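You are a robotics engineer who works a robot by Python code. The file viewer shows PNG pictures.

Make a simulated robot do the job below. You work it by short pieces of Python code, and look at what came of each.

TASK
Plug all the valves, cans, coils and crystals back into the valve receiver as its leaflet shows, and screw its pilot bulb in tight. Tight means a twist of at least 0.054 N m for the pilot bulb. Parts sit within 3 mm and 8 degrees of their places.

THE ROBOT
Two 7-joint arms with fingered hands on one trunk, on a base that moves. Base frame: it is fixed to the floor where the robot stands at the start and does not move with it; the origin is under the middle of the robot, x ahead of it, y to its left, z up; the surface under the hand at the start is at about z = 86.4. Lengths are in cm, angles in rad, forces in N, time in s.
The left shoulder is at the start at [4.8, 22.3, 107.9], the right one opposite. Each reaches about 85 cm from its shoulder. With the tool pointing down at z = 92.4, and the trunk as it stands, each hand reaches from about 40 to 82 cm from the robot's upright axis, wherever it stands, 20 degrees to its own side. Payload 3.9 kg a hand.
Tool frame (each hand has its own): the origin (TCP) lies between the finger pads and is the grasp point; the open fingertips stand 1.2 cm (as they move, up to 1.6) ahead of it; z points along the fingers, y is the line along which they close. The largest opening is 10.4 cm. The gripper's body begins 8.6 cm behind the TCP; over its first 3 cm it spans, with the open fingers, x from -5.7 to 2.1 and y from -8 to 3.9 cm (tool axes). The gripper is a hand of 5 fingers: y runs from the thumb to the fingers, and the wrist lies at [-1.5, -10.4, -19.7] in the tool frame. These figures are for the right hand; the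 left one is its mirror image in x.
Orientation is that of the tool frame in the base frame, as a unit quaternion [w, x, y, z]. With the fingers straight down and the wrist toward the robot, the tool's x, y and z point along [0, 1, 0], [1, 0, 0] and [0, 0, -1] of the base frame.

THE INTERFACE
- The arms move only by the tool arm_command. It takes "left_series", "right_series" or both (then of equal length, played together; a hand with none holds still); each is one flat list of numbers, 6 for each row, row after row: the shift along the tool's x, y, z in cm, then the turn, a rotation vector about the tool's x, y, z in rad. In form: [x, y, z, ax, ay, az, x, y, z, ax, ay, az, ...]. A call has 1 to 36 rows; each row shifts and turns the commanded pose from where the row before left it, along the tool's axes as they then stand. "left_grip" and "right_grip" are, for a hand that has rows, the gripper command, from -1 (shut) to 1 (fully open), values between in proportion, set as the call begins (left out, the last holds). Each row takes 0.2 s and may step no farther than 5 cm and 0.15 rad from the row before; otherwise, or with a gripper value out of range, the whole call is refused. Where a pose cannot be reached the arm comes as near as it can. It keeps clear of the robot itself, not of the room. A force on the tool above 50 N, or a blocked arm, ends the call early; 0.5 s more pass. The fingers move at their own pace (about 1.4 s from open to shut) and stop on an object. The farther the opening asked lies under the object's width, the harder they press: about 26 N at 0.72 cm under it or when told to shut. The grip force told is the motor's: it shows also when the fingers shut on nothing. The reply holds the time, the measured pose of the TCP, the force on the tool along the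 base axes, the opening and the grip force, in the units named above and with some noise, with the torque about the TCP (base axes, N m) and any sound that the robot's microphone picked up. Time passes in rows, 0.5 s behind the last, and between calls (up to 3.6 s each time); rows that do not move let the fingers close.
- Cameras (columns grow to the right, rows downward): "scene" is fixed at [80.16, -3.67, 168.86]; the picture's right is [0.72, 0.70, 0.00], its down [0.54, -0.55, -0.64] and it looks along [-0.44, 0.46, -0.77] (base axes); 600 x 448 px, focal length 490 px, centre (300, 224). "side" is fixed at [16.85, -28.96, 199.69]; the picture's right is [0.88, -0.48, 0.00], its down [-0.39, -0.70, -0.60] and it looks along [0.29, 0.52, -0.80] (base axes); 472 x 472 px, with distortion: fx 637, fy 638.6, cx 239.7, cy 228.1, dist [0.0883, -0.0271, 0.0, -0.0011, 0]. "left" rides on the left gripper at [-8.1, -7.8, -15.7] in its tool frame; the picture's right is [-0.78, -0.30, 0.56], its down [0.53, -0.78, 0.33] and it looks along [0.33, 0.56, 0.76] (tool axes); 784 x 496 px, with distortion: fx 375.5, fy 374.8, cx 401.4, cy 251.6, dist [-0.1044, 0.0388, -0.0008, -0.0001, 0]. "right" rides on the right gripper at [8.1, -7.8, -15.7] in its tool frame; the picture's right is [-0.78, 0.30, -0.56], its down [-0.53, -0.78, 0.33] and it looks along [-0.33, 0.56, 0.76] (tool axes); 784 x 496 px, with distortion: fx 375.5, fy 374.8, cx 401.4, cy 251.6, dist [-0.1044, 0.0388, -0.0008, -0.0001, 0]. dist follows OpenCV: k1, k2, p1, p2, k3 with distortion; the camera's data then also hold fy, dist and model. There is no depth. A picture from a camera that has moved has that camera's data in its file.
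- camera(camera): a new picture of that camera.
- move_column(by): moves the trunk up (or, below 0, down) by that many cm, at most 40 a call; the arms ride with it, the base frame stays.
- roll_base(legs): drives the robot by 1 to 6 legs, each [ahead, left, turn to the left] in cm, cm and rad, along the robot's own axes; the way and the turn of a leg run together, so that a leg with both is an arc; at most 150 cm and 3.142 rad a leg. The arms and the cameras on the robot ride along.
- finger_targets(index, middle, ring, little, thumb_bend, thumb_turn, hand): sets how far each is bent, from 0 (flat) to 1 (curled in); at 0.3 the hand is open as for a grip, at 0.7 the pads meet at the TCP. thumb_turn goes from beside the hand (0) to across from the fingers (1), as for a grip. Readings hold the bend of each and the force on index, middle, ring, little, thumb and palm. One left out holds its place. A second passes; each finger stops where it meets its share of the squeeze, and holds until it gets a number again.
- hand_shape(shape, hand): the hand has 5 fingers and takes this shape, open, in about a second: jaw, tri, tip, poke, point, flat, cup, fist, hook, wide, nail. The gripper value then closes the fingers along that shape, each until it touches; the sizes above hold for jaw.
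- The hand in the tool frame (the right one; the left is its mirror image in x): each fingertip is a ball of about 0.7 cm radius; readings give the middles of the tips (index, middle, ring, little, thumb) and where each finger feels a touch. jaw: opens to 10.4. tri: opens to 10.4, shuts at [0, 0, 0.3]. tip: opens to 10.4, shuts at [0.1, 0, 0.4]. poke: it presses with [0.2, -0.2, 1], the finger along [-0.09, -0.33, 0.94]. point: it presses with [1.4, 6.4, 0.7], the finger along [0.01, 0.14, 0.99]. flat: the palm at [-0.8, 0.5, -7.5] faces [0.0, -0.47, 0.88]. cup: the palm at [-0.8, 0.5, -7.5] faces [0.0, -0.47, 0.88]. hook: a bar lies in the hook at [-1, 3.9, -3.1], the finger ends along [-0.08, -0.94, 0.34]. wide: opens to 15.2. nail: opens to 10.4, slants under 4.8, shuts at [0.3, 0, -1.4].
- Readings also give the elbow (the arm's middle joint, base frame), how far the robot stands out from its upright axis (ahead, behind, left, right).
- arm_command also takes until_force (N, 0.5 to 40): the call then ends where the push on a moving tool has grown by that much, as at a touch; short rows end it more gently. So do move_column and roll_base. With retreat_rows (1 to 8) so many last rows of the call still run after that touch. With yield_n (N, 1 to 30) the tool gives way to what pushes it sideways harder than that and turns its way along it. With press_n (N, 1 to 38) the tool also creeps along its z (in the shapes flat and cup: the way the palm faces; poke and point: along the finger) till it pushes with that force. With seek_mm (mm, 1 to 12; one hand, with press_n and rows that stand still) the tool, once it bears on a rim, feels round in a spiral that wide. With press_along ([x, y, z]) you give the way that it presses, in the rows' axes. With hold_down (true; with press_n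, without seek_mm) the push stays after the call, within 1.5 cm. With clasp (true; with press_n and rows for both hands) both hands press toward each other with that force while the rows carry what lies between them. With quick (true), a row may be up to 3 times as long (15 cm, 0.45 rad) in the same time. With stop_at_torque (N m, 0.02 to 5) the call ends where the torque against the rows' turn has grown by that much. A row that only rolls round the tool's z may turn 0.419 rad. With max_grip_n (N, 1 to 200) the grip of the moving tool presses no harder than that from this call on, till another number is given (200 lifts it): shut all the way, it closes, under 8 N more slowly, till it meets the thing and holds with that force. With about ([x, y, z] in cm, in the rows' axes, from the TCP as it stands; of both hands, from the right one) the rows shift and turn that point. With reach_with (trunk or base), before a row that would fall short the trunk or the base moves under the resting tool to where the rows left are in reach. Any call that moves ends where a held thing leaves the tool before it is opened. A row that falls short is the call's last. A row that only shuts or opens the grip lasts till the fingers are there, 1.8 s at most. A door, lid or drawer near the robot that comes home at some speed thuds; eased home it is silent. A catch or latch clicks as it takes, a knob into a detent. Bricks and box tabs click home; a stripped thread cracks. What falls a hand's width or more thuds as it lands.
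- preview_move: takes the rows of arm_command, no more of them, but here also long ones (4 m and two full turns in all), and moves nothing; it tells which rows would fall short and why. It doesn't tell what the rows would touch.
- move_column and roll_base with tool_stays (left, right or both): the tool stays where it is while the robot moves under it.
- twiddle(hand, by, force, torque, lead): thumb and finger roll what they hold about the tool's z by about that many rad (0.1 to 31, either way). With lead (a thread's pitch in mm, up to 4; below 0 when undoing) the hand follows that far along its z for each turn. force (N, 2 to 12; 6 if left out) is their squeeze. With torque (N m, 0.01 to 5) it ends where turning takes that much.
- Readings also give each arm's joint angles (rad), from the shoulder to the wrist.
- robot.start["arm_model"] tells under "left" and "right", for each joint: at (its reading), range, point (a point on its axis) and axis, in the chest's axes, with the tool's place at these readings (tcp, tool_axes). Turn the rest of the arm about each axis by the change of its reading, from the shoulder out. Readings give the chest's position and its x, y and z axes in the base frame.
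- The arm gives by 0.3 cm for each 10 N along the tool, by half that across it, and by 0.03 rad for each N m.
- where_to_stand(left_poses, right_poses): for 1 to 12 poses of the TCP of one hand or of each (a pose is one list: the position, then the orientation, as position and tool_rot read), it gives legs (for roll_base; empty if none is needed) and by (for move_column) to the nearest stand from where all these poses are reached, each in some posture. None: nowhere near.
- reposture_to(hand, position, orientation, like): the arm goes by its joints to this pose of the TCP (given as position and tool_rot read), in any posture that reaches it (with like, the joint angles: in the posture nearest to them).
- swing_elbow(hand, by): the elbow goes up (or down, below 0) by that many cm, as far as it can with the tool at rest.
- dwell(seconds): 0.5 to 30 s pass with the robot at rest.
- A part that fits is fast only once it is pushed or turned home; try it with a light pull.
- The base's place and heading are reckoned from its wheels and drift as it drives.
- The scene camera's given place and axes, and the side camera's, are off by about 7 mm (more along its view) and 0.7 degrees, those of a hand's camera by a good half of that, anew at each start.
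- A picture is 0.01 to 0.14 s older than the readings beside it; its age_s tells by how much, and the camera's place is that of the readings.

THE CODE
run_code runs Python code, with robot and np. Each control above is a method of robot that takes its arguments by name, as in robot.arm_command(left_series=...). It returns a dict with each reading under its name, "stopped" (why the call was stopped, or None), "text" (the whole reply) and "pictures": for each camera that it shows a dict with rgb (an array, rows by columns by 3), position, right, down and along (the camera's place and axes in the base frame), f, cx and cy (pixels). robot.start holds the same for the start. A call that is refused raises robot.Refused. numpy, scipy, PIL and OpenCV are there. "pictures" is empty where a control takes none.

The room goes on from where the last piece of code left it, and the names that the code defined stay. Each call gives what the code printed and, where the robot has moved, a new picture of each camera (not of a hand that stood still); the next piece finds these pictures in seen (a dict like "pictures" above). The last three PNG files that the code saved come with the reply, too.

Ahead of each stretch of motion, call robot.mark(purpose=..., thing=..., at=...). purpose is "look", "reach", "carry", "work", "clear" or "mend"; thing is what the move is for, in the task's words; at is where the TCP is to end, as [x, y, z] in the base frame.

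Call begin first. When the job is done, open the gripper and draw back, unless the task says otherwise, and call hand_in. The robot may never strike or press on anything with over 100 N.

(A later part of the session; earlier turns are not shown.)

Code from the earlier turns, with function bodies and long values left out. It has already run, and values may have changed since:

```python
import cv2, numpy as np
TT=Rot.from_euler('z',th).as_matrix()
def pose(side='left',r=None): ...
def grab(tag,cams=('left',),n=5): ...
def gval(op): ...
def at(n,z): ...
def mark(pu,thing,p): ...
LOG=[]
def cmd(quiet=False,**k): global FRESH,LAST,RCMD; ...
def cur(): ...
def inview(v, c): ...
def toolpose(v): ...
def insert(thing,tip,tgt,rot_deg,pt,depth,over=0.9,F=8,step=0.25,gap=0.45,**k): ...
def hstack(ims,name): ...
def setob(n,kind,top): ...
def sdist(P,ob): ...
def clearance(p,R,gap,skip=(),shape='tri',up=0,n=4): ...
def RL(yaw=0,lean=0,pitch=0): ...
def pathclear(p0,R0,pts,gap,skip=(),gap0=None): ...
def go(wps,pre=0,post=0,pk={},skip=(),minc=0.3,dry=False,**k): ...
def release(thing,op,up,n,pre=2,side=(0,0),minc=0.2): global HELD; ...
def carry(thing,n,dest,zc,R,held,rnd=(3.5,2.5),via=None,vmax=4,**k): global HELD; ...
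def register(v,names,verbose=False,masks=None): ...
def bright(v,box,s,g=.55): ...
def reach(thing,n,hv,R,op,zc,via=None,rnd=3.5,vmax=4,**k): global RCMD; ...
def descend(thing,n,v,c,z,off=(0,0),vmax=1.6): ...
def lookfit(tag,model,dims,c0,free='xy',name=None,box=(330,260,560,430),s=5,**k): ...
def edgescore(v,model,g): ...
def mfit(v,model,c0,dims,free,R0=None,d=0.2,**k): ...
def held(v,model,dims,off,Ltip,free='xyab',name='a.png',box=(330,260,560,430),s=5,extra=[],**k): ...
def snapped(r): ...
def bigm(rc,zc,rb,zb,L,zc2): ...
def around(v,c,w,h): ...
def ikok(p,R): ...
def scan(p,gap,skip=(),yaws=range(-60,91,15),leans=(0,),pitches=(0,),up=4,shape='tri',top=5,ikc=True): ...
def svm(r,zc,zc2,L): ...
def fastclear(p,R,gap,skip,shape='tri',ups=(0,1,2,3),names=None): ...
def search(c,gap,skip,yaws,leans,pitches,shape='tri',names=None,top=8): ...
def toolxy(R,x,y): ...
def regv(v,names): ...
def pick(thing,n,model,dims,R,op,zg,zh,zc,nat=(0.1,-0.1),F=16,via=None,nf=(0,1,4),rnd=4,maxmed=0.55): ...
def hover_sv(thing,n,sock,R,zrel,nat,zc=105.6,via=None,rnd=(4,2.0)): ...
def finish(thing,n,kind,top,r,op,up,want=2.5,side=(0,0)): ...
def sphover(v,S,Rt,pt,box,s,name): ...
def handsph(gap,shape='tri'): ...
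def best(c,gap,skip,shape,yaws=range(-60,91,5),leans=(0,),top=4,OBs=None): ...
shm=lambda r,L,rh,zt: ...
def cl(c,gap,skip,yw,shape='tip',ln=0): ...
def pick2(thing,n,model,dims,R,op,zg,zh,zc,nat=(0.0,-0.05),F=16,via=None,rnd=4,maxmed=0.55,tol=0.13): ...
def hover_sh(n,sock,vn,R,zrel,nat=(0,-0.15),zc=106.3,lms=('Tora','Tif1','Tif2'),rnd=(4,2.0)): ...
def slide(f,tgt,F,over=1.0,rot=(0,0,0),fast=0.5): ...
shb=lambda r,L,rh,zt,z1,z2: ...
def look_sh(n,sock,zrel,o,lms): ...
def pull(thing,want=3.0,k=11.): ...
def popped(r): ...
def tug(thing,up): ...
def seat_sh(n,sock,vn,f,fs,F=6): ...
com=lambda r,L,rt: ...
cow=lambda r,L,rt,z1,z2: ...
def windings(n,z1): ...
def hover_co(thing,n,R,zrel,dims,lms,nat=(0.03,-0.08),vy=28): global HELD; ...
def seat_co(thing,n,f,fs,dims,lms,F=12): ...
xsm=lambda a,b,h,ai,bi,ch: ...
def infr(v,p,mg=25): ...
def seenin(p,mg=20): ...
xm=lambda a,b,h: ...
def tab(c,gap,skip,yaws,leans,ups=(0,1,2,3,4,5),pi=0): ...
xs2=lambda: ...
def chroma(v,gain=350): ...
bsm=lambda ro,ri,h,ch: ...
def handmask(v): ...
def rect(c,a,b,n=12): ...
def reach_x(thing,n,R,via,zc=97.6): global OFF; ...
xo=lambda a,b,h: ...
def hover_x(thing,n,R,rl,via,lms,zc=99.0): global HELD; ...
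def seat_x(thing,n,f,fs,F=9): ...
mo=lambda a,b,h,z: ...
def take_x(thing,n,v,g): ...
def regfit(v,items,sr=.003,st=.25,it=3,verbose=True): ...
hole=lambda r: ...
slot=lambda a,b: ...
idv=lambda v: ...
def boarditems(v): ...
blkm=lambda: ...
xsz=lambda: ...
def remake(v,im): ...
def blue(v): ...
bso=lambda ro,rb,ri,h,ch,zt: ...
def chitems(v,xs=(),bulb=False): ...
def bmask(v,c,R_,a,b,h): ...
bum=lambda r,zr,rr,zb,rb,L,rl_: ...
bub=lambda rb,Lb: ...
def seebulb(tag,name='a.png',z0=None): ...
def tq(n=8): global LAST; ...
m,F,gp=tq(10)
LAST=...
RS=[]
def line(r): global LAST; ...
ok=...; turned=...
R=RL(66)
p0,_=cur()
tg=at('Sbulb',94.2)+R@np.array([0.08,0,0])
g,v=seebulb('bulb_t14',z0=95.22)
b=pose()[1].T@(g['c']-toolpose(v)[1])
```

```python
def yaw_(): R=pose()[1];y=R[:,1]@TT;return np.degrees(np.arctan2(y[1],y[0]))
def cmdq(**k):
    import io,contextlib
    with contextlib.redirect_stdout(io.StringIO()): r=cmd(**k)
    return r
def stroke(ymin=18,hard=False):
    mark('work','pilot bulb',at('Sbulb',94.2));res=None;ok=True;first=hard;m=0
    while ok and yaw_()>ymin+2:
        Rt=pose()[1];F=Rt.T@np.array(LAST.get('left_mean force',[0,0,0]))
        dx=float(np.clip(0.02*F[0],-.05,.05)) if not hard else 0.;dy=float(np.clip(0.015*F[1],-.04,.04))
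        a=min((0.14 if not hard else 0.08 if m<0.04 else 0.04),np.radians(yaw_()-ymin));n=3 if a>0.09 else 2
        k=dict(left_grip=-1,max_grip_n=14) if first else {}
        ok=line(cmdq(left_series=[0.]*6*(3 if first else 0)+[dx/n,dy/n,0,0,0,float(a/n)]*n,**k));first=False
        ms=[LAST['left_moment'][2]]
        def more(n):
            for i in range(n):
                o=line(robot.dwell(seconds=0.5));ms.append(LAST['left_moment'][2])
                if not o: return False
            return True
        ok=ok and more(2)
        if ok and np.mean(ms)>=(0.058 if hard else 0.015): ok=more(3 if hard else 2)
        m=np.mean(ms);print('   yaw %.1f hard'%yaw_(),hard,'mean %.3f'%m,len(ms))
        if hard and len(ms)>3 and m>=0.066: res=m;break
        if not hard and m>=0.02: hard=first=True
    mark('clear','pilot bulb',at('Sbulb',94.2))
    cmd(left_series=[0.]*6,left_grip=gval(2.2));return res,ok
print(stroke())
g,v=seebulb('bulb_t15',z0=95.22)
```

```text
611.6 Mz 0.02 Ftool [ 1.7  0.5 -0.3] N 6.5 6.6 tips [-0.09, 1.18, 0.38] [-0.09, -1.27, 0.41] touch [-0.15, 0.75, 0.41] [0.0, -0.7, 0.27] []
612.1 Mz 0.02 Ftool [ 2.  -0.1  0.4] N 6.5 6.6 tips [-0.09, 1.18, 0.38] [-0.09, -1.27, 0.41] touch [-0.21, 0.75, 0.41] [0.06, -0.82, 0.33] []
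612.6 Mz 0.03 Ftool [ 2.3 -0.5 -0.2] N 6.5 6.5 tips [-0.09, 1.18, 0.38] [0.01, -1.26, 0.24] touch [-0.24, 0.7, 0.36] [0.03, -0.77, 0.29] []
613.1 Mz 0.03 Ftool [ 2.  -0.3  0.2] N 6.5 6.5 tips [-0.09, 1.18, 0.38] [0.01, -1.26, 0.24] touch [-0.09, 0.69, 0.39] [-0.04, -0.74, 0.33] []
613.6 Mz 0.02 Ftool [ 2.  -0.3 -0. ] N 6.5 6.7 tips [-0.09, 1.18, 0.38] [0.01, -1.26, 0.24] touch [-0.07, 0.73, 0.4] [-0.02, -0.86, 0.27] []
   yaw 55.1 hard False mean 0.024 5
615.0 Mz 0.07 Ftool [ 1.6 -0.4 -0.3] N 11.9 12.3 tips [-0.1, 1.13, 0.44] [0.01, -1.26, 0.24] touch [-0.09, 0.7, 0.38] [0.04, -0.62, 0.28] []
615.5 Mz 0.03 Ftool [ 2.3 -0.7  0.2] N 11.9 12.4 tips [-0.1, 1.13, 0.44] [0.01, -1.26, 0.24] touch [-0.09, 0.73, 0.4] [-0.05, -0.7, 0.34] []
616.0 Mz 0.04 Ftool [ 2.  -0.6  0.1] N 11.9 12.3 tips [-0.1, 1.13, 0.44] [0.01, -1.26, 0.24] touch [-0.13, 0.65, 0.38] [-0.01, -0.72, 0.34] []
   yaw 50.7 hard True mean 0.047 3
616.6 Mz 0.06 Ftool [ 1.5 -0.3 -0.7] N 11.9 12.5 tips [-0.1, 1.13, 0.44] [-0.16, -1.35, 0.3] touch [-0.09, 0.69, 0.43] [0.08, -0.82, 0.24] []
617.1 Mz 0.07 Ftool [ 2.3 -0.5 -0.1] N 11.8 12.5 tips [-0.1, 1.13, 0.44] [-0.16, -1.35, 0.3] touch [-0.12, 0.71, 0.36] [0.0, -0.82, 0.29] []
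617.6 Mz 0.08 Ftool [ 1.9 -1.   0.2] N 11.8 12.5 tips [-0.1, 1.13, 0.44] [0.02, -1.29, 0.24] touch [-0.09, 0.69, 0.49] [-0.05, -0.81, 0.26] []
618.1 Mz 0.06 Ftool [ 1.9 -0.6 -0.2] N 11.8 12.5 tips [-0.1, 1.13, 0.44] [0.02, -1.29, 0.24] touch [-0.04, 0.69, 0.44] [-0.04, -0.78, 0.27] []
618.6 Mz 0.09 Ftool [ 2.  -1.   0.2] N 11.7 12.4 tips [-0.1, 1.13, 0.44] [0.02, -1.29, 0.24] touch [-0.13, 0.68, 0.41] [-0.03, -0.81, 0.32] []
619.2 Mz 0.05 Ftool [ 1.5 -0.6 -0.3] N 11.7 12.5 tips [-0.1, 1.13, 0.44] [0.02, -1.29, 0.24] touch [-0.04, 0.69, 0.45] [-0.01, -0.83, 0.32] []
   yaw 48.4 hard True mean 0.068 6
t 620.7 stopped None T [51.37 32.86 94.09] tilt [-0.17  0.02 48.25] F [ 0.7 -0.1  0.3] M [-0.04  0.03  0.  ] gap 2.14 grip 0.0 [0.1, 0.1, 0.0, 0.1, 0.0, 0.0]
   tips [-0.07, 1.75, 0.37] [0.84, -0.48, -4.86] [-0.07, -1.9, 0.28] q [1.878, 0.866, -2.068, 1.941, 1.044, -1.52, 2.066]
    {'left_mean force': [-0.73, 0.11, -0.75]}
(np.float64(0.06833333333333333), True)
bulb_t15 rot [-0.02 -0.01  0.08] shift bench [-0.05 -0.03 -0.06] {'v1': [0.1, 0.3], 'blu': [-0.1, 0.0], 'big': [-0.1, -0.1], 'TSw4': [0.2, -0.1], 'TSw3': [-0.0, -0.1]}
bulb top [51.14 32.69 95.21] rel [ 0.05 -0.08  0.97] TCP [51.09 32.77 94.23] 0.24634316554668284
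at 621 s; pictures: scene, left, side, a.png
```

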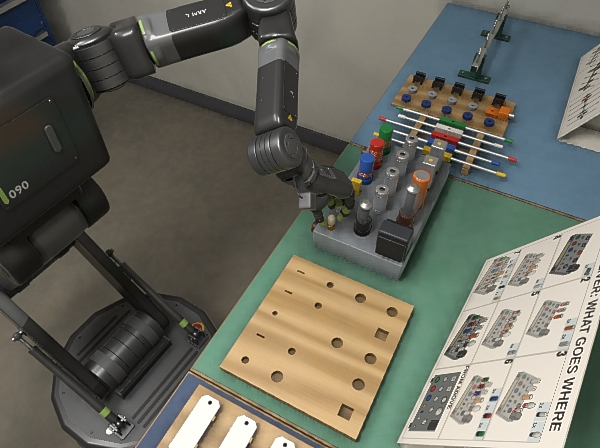

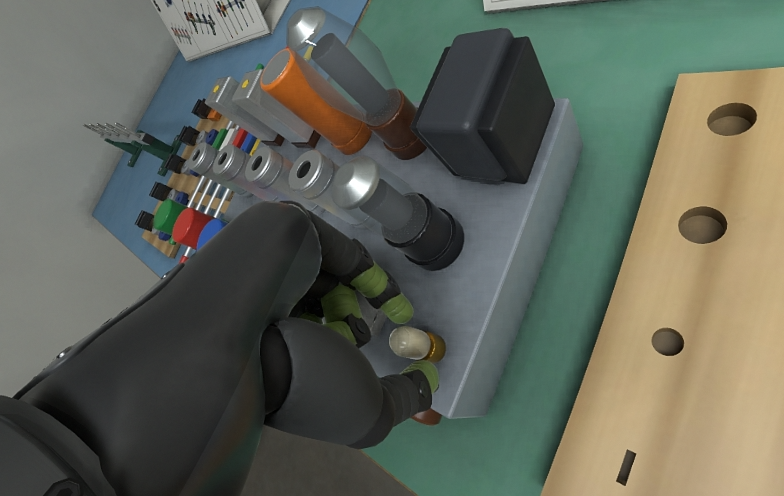

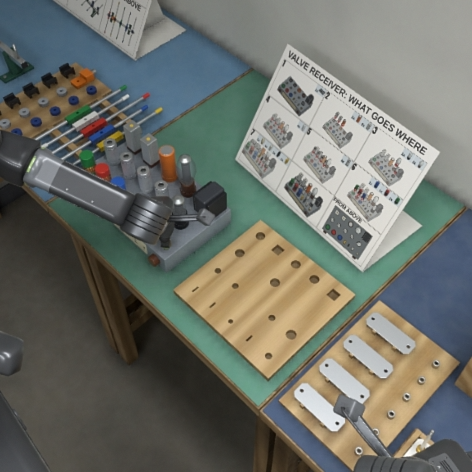

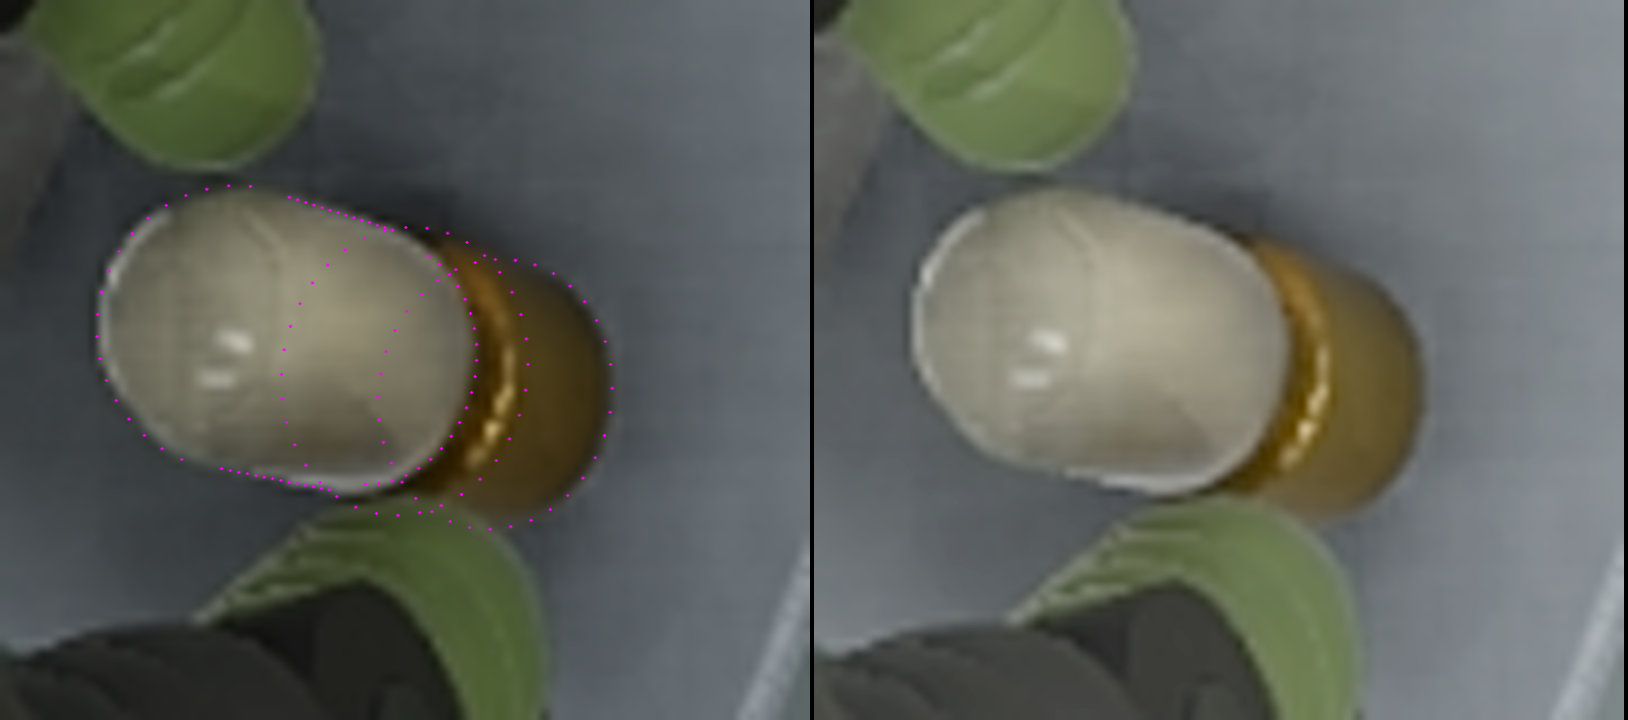

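```python
print(LAST['clock'],LAST['left_finger_gap'],pose()[0]@TT,yaw_())
Ms=np.array([r_['left_moment'] for k,r_ in LOG if r_['left_grasp_force']<0.3 and r_['left_finger_gap']>1.5])
print('free hand: mean %.4f sd %.4f n %d'%(Ms[:,2].mean(),Ms[:,2].std(),len(Ms)))
Mr=np.array([r_['right_moment'] for k,r_ in LOG]);print('parked hand sd %.4f'%Mr.std(0).mean())
Mb=[r_['left_moment'][2] for k,r_ in LOG if r_['clock']>430 and r_['left_grasp_force']<0.3];print('free hand at the bulb: mean %.4f n %d'%(np.mean(Mb),len(Mb)))
last=[x['left_moment'][2] for x in RS[-6:]];sd=Ms[:,2].std();print('last six %.4f +- %.4f'%(np.mean(last),sd/np.sqrt(6)))
v=grab('bulb_t16',n=12)['left'];g,v=seebulb('bulb_t16',z0=95.22)
print('bulb in tool',pose()[1].T@(g['c']-toolpose(v)[1]))
```

```text
620.7 2.14 [51.37 32.86 94.09] 48.245649849373486
free hand: mean 0.0011 sd 0.0200 n 74
parked hand sd 0.0204
free hand at the bulb: mean -0.0057 n 14
last six 0.0683 +- 0.0082
bulb_t16 rot [-0.02 -0.01  0.08] shift bench [-0.05 -0.03 -0.06] {'v1': [0.1, 0.3], 'blu': [-0.1, 0.0], 'big': [-0.1, -0.2], 'TSw4': [0.2, -0.1], 'TSw3': [-0.0, -0.0]}
bulb top [51.14 32.69 95.21] rel [ 0.05 -0.08  0.97] TCP [51.09 32.77 94.23] 0.2468109365540006
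bulb in tool [-0.09 -0.02 -0.97]
at 621 s; pictures: a.png
```

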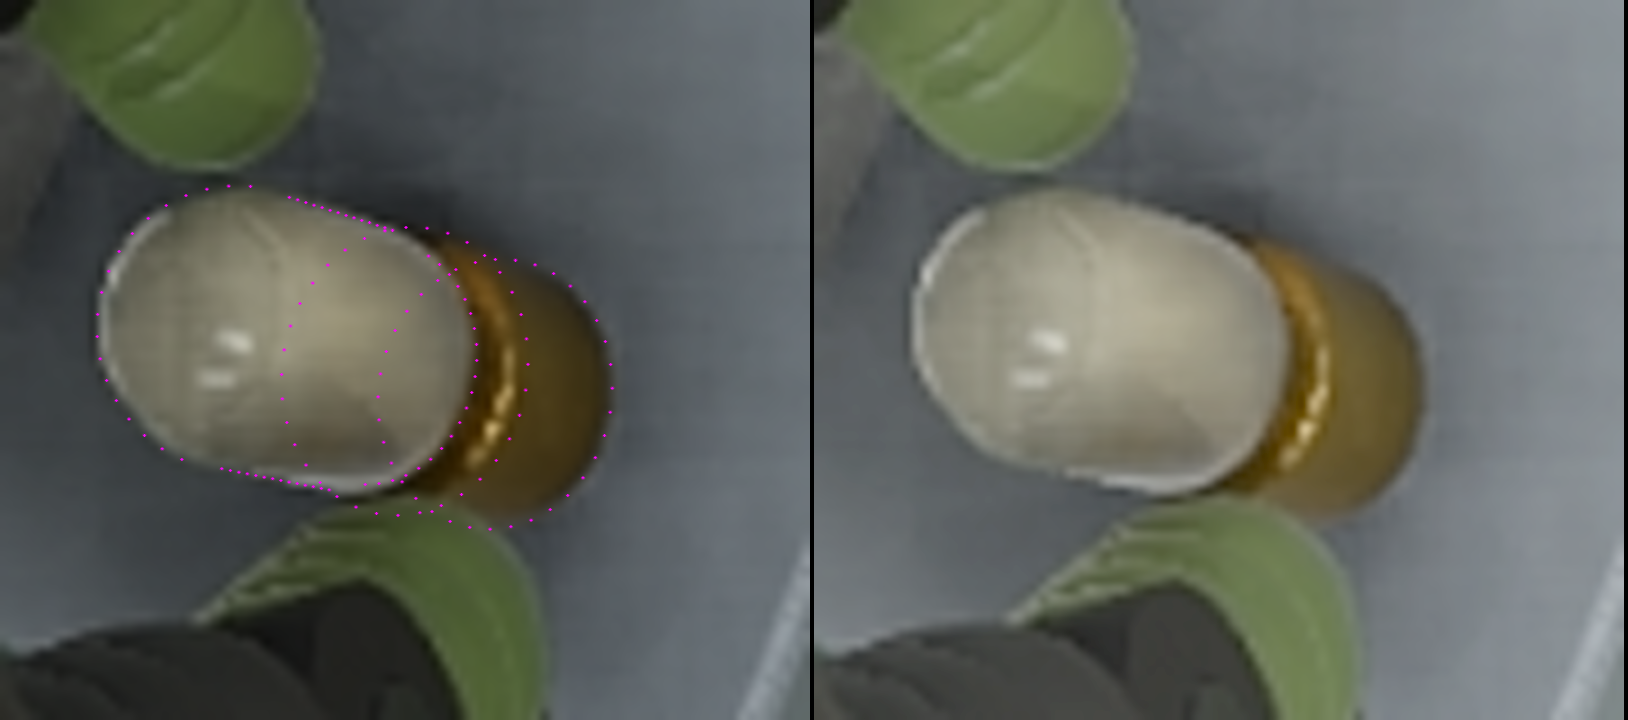

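```python
mark('work','pilot bulb',at('Sbulb',94.2))
ok=line(cmdq(left_series=[0.025,0,0,0,0,0]*2+[0.]*6*4,left_grip=-1,max_grip_n=7.5))
turned=0.;first=True;res=None;HIST=[]
while ok and turned<0.42:
    a=0.15 if first else (0.06 if m<0.05 else 0.035);n=4 if first else 2
    k=dict(left_grip=-1,max_grip_n=14) if first else {}
    ok=line(cmdq(left_series=[0.]*6*(3 if first else 0)+[0,0,0,0,0,a/n]*n,**k));first=False;turned+=a
    ms=[LAST['left_moment'][2]]
    for need,cnt in ((None,3),(0.066,3),(0.070,4)):
        if not ok or (need and np.mean(ms)<need): break
        for i in range(cnt):
            ok=line(robot.dwell(seconds=0.5));ms.append(LAST['left_moment'][2])
            if not ok: break
    m=float(np.mean(ms));HIST.append((round(turned,3),round(m,3),len(ms)));print('   ',HIST[-1])
    if len(ms)>=11 and m>=0.072: res=m;break
mark('clear','pilot bulb',at('Sbulb',94.2))
cmd(left_series=[0.]*6,left_grip=gval(2.2));print(res,ok,HIST)
g,v=seebulb('bulb_t17',z0=95.22)
```

```text
622.8 Mz 0.0 Ftool [-1.   0.7 -0.2] N 6.8 6.2 tips [-0.07, 1.2, 0.42] [-0.02, -1.29, 0.38] touch [-0.07, 0.69, 0.31] [-0.02, -0.78, 0.31] []
624.6 Mz 0.04 Ftool [-1.2  0.1  0.2] N 5.2 6.1 tips [-0.04, 1.16, 0.42] [-0.09, -1.48, 0.31] touch [-0.02, 0.72, 0.36] [0.04, -0.78, 0.27] []
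625.1 Mz 0.03 Ftool [-0.3 -0.4  0.2] N 5.0 6.2 tips [-0.04, 1.16, 0.42] [-0.09, -1.48, 0.31] touch [-0.02, 0.73, 0.45] [-0.02, -0.86, 0.26] []
625.6 Mz 0.08 Ftool [-1.  -0.2  0.4] N 4.8 5.9 tips [-0.04, 1.16, 0.42] [0.0, -1.41, 0.26] touch [-0.02, 0.69, 0.44] [0.02, -0.78, 0.31] []
626.1 Mz 0.01 Ftool [-0.9 -0.6 -0.2] N 4.9 5.8 tips [-0.11, 1.14, 0.39] [0.0, -1.41, 0.26] touch [-0.02, 0.74, 0.39] [-0.04, -0.75, 0.18] []
    (0.15, 0.04, 4)
626.8 Mz 0.03 Ftool [-0.9 -0.5  0.2] N 4.3 6.0 tips [-0.11, 1.14, 0.39] [0.0, -1.41, 0.26] touch [0.06, 0.59, 0.38] [0.01, -0.85, 0.18] []
627.3 Mz 0.03 Ftool [-1.4 -0.9 -0.1] N 4.1 5.9 tips [-0.11, 1.14, 0.39] [-0.12, -1.32, 0.27] touch [-0.01, 0.51, 0.41] [0.03, -0.92, 0.28] []
627.8 Mz 0.08 Ftool [-1.7 -0.8 -0.5] N 4.2 5.8 tips [-0.11, 1.14, 0.39] [0.04, -1.43, 0.29] touch [-0.04, 0.6, 0.47] [0.0, -0.83, 0.3] []
628.3 Mz 0.02 Ftool [-1.6 -0.9 -0.5] N 4.4 5.9 tips [-0.11, 1.14, 0.39] [0.04, -1.43, 0.29] touch [0.02, 0.7, 0.34] [0.0, -0.77, 0.24] []
    (0.21, 0.04, 4)
629.2 Mz 0.03 Ftool [-1.5 -0.2  0.1] N 8.8 8.8 tips [-0.11, 1.14, 0.39] [0.2, -1.2, 0.13] touch [0.01, 0.78, 0.41] [-0.03, -0.79, 0.25] []
629.7 Mz 0.05 Ftool [-2.4  0.5  0.1] N 10.9 11.3 tips [-0.16, 1.06, 0.4] [-0.07, -1.29, 0.18] touch [-0.12, 0.75, 0.37] [-0.03, -0.75, 0.26] []
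630.2 Mz 0.03 Ftool [ 0.1 -0.1  0.1] N 12.7 11.9 tips [-0.08, 1.13, 0.37] [0.19, -1.26, 0.19] touch [-0.02, 0.78, 0.39] [0.12, -0.69, 0.18] []
630.7 Mz -0.02 Ftool [-2.6  0.1 -0. ] N 13.1 12.6 tips [-0.08, 1.13, 0.37] [0.19, -1.26, 0.19] touch [0.04, 0.65, 0.46] [0.1, -0.75, 0.17] []
    (0.27, 0.022, 4)
631.4 Mz 0.01 Ftool [-1.5 -1.2 -0.6] N 11.9 12.2 tips [-0.21, 1.03, 0.3] [-0.02, -1.27, 0.27] touch [-0.17, 0.71, 0.52] [-0.17, -0.71, 0.31] []
631.9 Mz 0.02 Ftool [-1.2 -1.1 -0.2] N 11.6 12.4 tips [-0.21, 1.03, 0.3] [-0.02, -1.27, 0.27] touch [-0.15, 0.67, 0.39] [-0.12, -0.78, 0.32] []
632.4 Mz 0.01 Ftool [-0.2 -1.  -0.4] N 11.7 12.7 tips [-0.21, 1.03, 0.3] [-0.02, -1.27, 0.27] touch [-0.18, 0.72, 0.44] [-0.06, -0.78, 0.27] []
632.9 Mz 0.0 Ftool [-0.4 -1.1 -0.3] N 11.6 12.8 tips [-0.21, 1.03, 0.3] [-0.02, -1.27, 0.27] touch [-0.22, 0.72, 0.38] [-0.12, -0.76, 0.32] []
    (0.33, 0.01, 4)
634.0 Mz -0.01 Ftool [ 1.6  0.1 -0.2] N 12.0 12.4 tips [-0.21, 1.03, 0.3] [-0.17, -1.34, 0.27] touch [-0.18, 0.7, 0.43] [-0.21, -0.77, 0.32] []
634.5 Mz 0.0 Ftool [ 1.3 -0.4  0.2] N 11.8 12.5 tips [-0.21, 1.03, 0.3] [-0.17, -1.34, 0.27] touch [-0.15, 0.73, 0.35] [-0.19, -0.82, 0.34] []
635.0 Mz 0.0 Ftool [ 1.8 -0.9  0.1] N 11.7 12.4 tips [-0.21, 1.03, 0.3] [-0.17, -1.34, 0.27] touch [-0.14, 0.69, 0.37] [-0.18, -0.84, 0.28] []
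635.5 Mz 0.0 Ftool [ 2.  -0.8  0.2] N 11.7 12.7 tips [-0.21, 1.03, 0.3] [-0.11, -1.31, 0.33] touch [-0.2, 0.75, 0.43] [-0.22, -0.83, 0.25] []
    (0.39, -0.003, 4)
636.2 Mz 0.02 Ftool [ 1.8  0.7 -0.4] N 12.4 11.6 tips [-0.21, 1.03, 0.3] [-0.23, -1.24, 0.35] touch [-0.18, 0.65, 0.45] [-0.2, -0.69, 0.3] []
636.7 Mz 0.03 Ftool [ 2.   0.8 -0.2] N 12.5 11.6 tips [-0.21, 1.03, 0.3] [-0.23, -1.24, 0.35] touch [-0.14, 0.66, 0.53] [-0.2, -0.71, 0.28] []
637.2 Mz 0.07 Ftool [ 2.   0.9 -0.2] N 12.4 11.6 tips [-0.21, 1.03, 0.3] [-0.23, -1.24, 0.35] touch [-0.17, 0.76, 0.41] [-0.16, -0.7, 0.31] []
637.7 Mz -0.01 Ftool [ 1.8  1.4 -0.1] N 12.6 11.6 tips [-0.21, 1.03, 0.3] [-0.23, -1.24, 0.35] touch [-0.1, 0.72, 0.36] [-0.26, -0.72, 0.27] []
    (0.45, 0.028, 4)
t 639.2 stopped None T [51.16 32.82 94.24] tilt [-0.25 -0.05 22.56] F [-0.03 -0.1   0.7 ] M [0. 0. 0.] gap 2.34 grip 0.0 [0.0, 0.0, 0.0, 0.0, 0.0, 0.0]
   tips [0.02, 1.91, 0.37] [0.91, -0.41, -5.05] [-0.1, -1.91, 0.28] q [1.908, 1.021, -2.098, 2.033, 0.916, -1.25, 1.665]
    {'left_mean force': [-0.05, 0.71, 0.05]}
None True [(0.15, 0.04, 4), (0.21, 0.04, 4), (0.27, 0.022, 4), (0.33, 0.01, 4), (0.39, -0.003, 4), (0.45, 0.028, 4)]
bulb_t17 rot [0.05 0.02 0.02] shift bench [-0.07 -0.06  0.06] {'v2': [-0.1, -0.0], 'v1': [0.0, 0.1], 'blu': [-0.0, -0.0], 'big': [0.0, -0.1]}
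bulb top [51.11 32.69 95.17] rel [ 0.1  -0.12  0.97] TCP [51.01 32.8  94.21] 0.1286179649106634
at 639 s; pictures: scene, left, side, a.png
```

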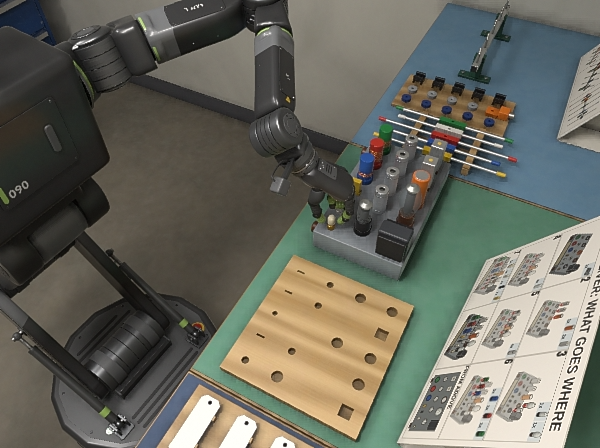

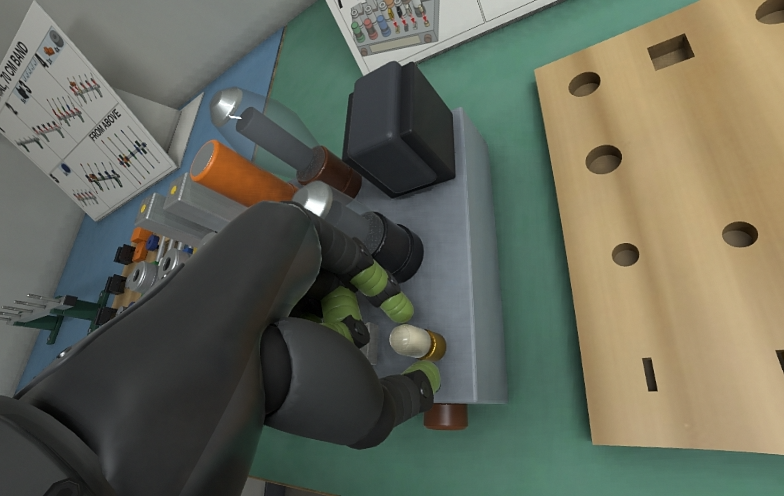

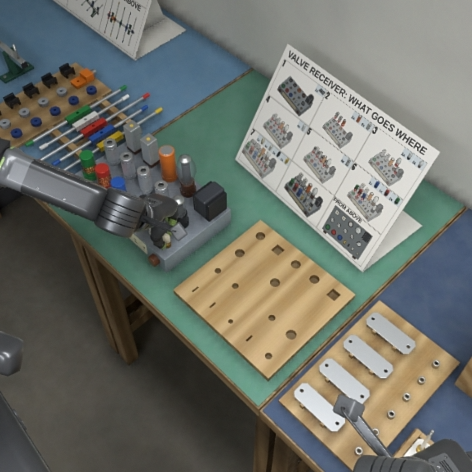

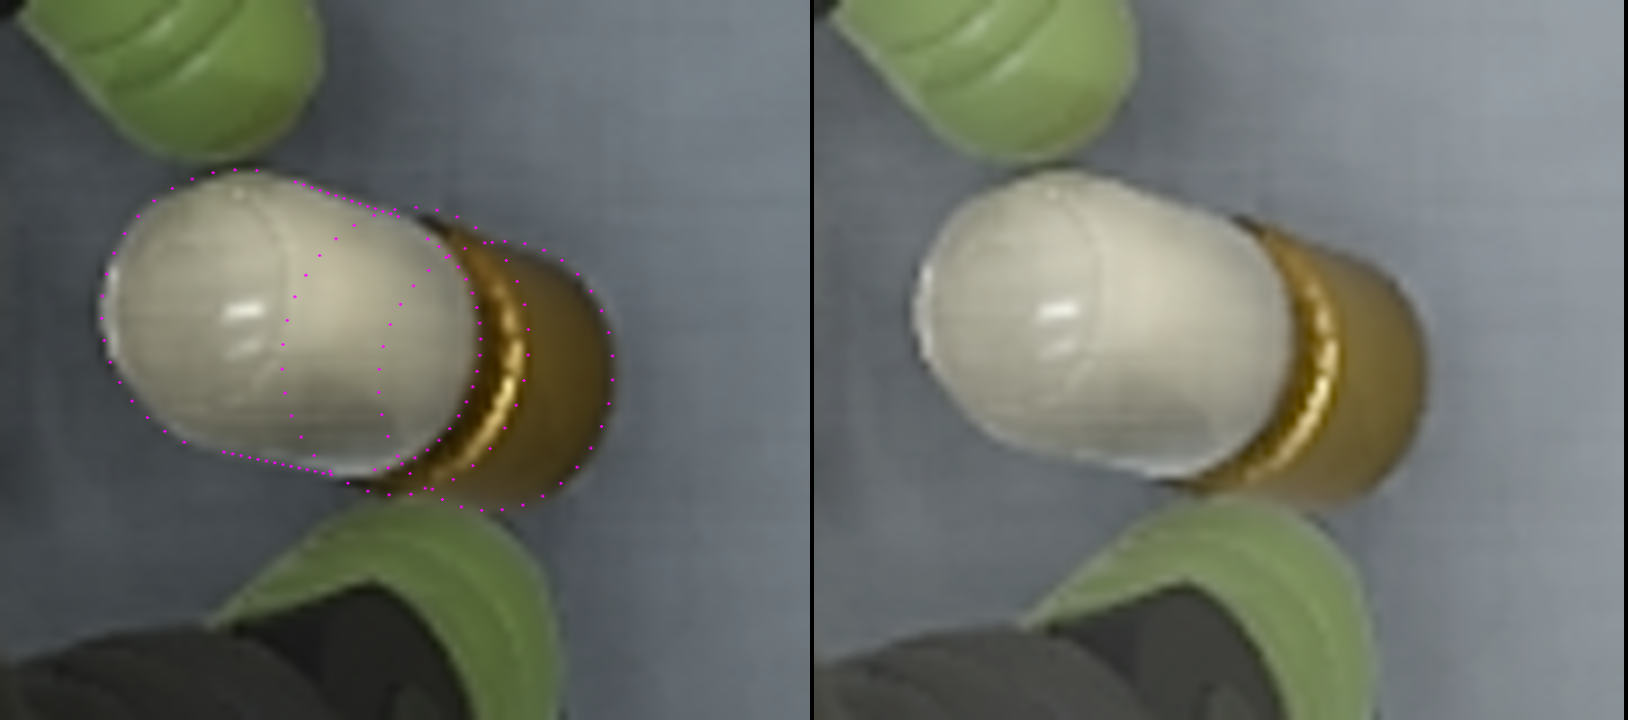

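```python
RCMD=pose()[1]
R=RL(66);p0,_=cur();tg=at('Sbulb',94.2)+R@np.array([0.08,0.1,0]);mark('mend','pilot bulb',tg)
go([(p0+inview(v,tg),R),(p0+inview(v,tg),RL(63))],pk=dict(vmax=1.2,wmax=0.13),skip=('Sbulb',),minc=0.1,post=1)
g,v=seebulb('bulb_t18',z0=95.22)
b=pose()[1].T@(g['c']-toolpose(v)[1]);print('bulb in tool',b,yaw_())
```

```text
clearance [(0.48, 'xw', 'index', 5), (0.5, 'blk', 'index', 1), (1.56, 'chassis', 'thumb', 4), (2.66, 'xb', 'little', 0)]
t 641.0 stopped None T [51.4  32.98 94.13] tilt [-0.02 -0.17 62.99] F [0.12 0.07 0.4 ] M [ 0.04  0.02 -0.02] gap 2.35 grip 0.0 [0.0, 0.0, 0.1, 0.0, 0.0, 0.0]
   tips [0.02, 1.91, 0.37] [0.96, -0.41, -4.81] [-0.1, -1.91, 0.28] q [1.834, 0.789, -2.032, 1.847, 1.138, -1.648, 2.26]
   rows 8 err [ 0.15 -0.04 -0.07]
bulb_t18 rot [-0.01 -0.08  0.09] shift bench [-0.1   0.13  0.05] {'v1': [0.0, 0.3], 'blu': [-0.1, -0.2], 'TSw4': [0.2, -0.1], 'TSw3': [-0.1, -0.0]}
bulb top [51.15 32.69 95.21] rel [-0.05 -0.11  1.05] TCP [51.2  32.8  94.17] 0.2434739514125
bulb in tool [-0.01 -0.12 -1.05] 62.99227485107151
at 641 s; pictures: scene, left, side, a.png
```

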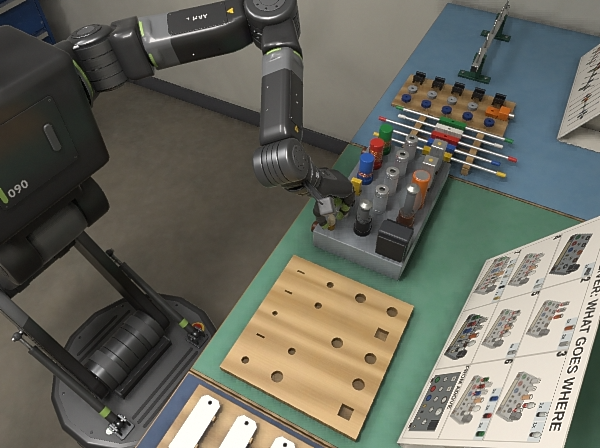

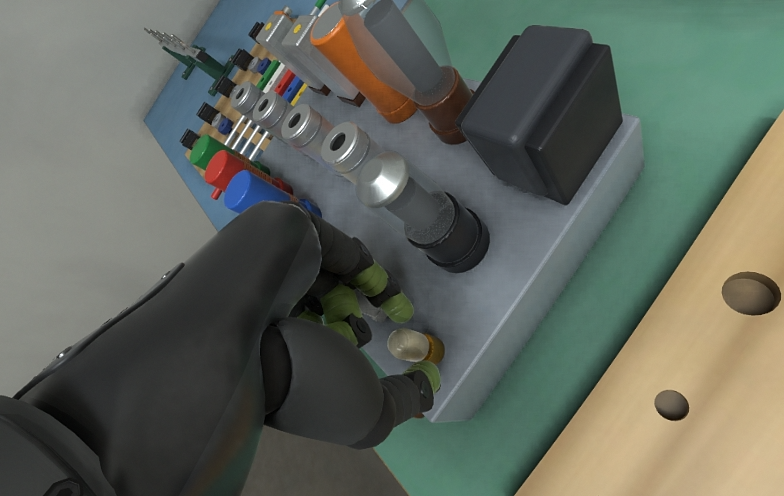

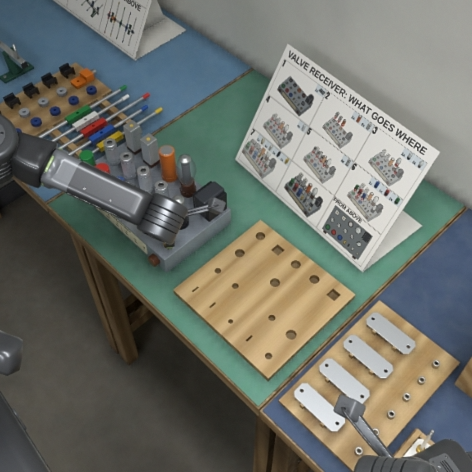

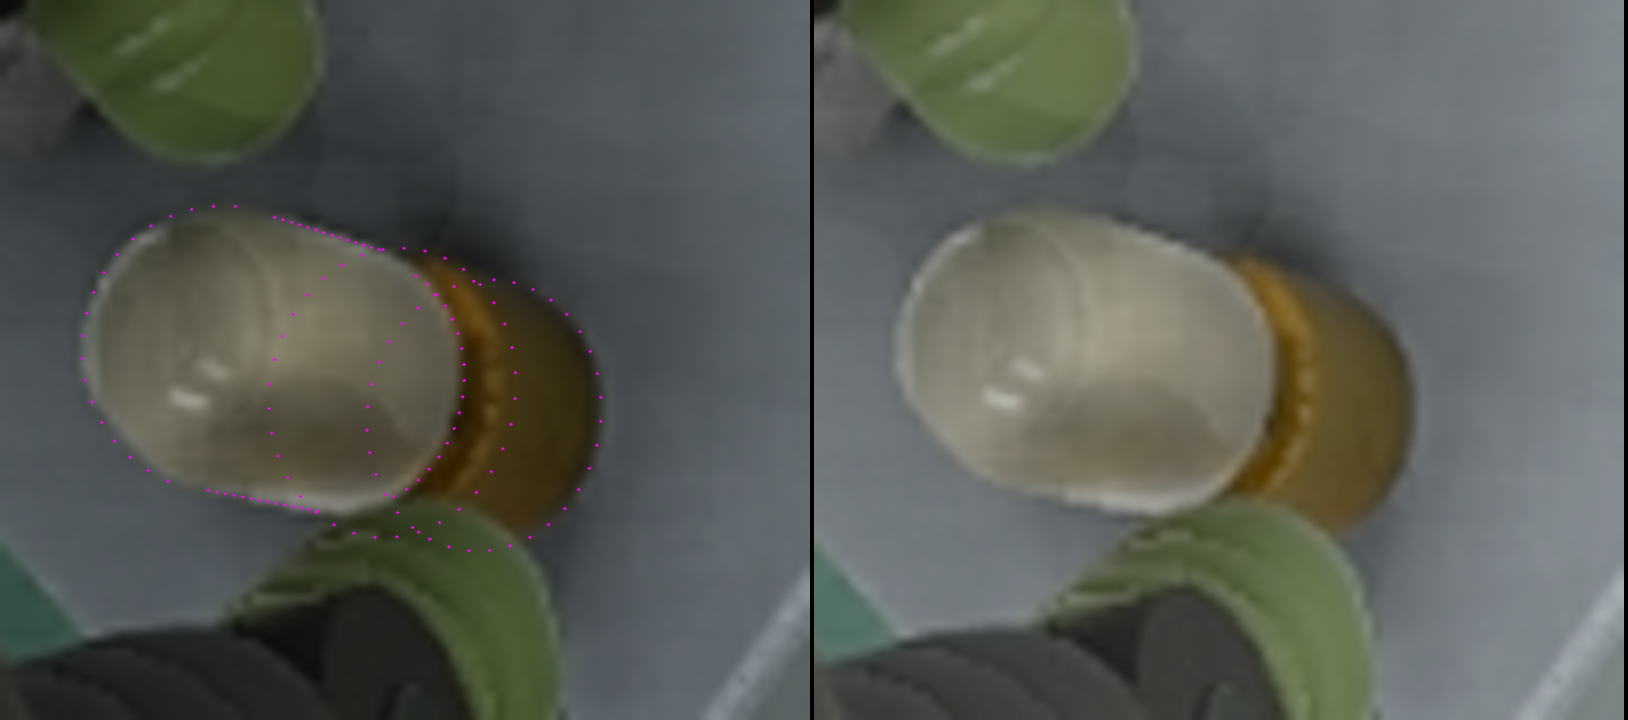

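```python
r=cmdq(left_series=[0.06,-0.03,0,0,0,0.005]*2+[0.]*6)
g,v=seebulb('bulb_t19',z0=95.22)
b=pose()[1].T@(g['c']-toolpose(v)[1]);print('bulb in tool',b)
if -0.24<b[0]<-0.08 and abs(b[1]+0.03)<0.12:
    line(cmdq(left_series=[0.]*6*6,left_grip=-1,max_grip_n=7.5))
```

```text
bulb_t19 rot [ 0.03 -0.04  0.14] shift bench [-0.08  0.1  -0.  ] {'v1': [-0.1, 0.2], 'blu': [-0.0, -0.1], 'TSw4': [0.2, -0.0], 'TSw3': [-0.1, -0.1]}
bulb top [51.15 32.69 95.22] rel [ 0.09 -0.18  1.04] TCP [51.05 32.87 94.18] 0.24589335189405442
bulb in tool [-0.17 -0.11 -1.04]
644.0 Mz -0.01 Ftool [ 0.1 -0.2 -0.2] N 6.0 6.9 tips [-0.11, 1.12, 0.38] [-0.01, -1.39, 0.31] touch [0.05, 0.71, 0.44] [-0.05, -0.75, 0.33] []
at 644 s; pictures: scene, left, side, a.png
```

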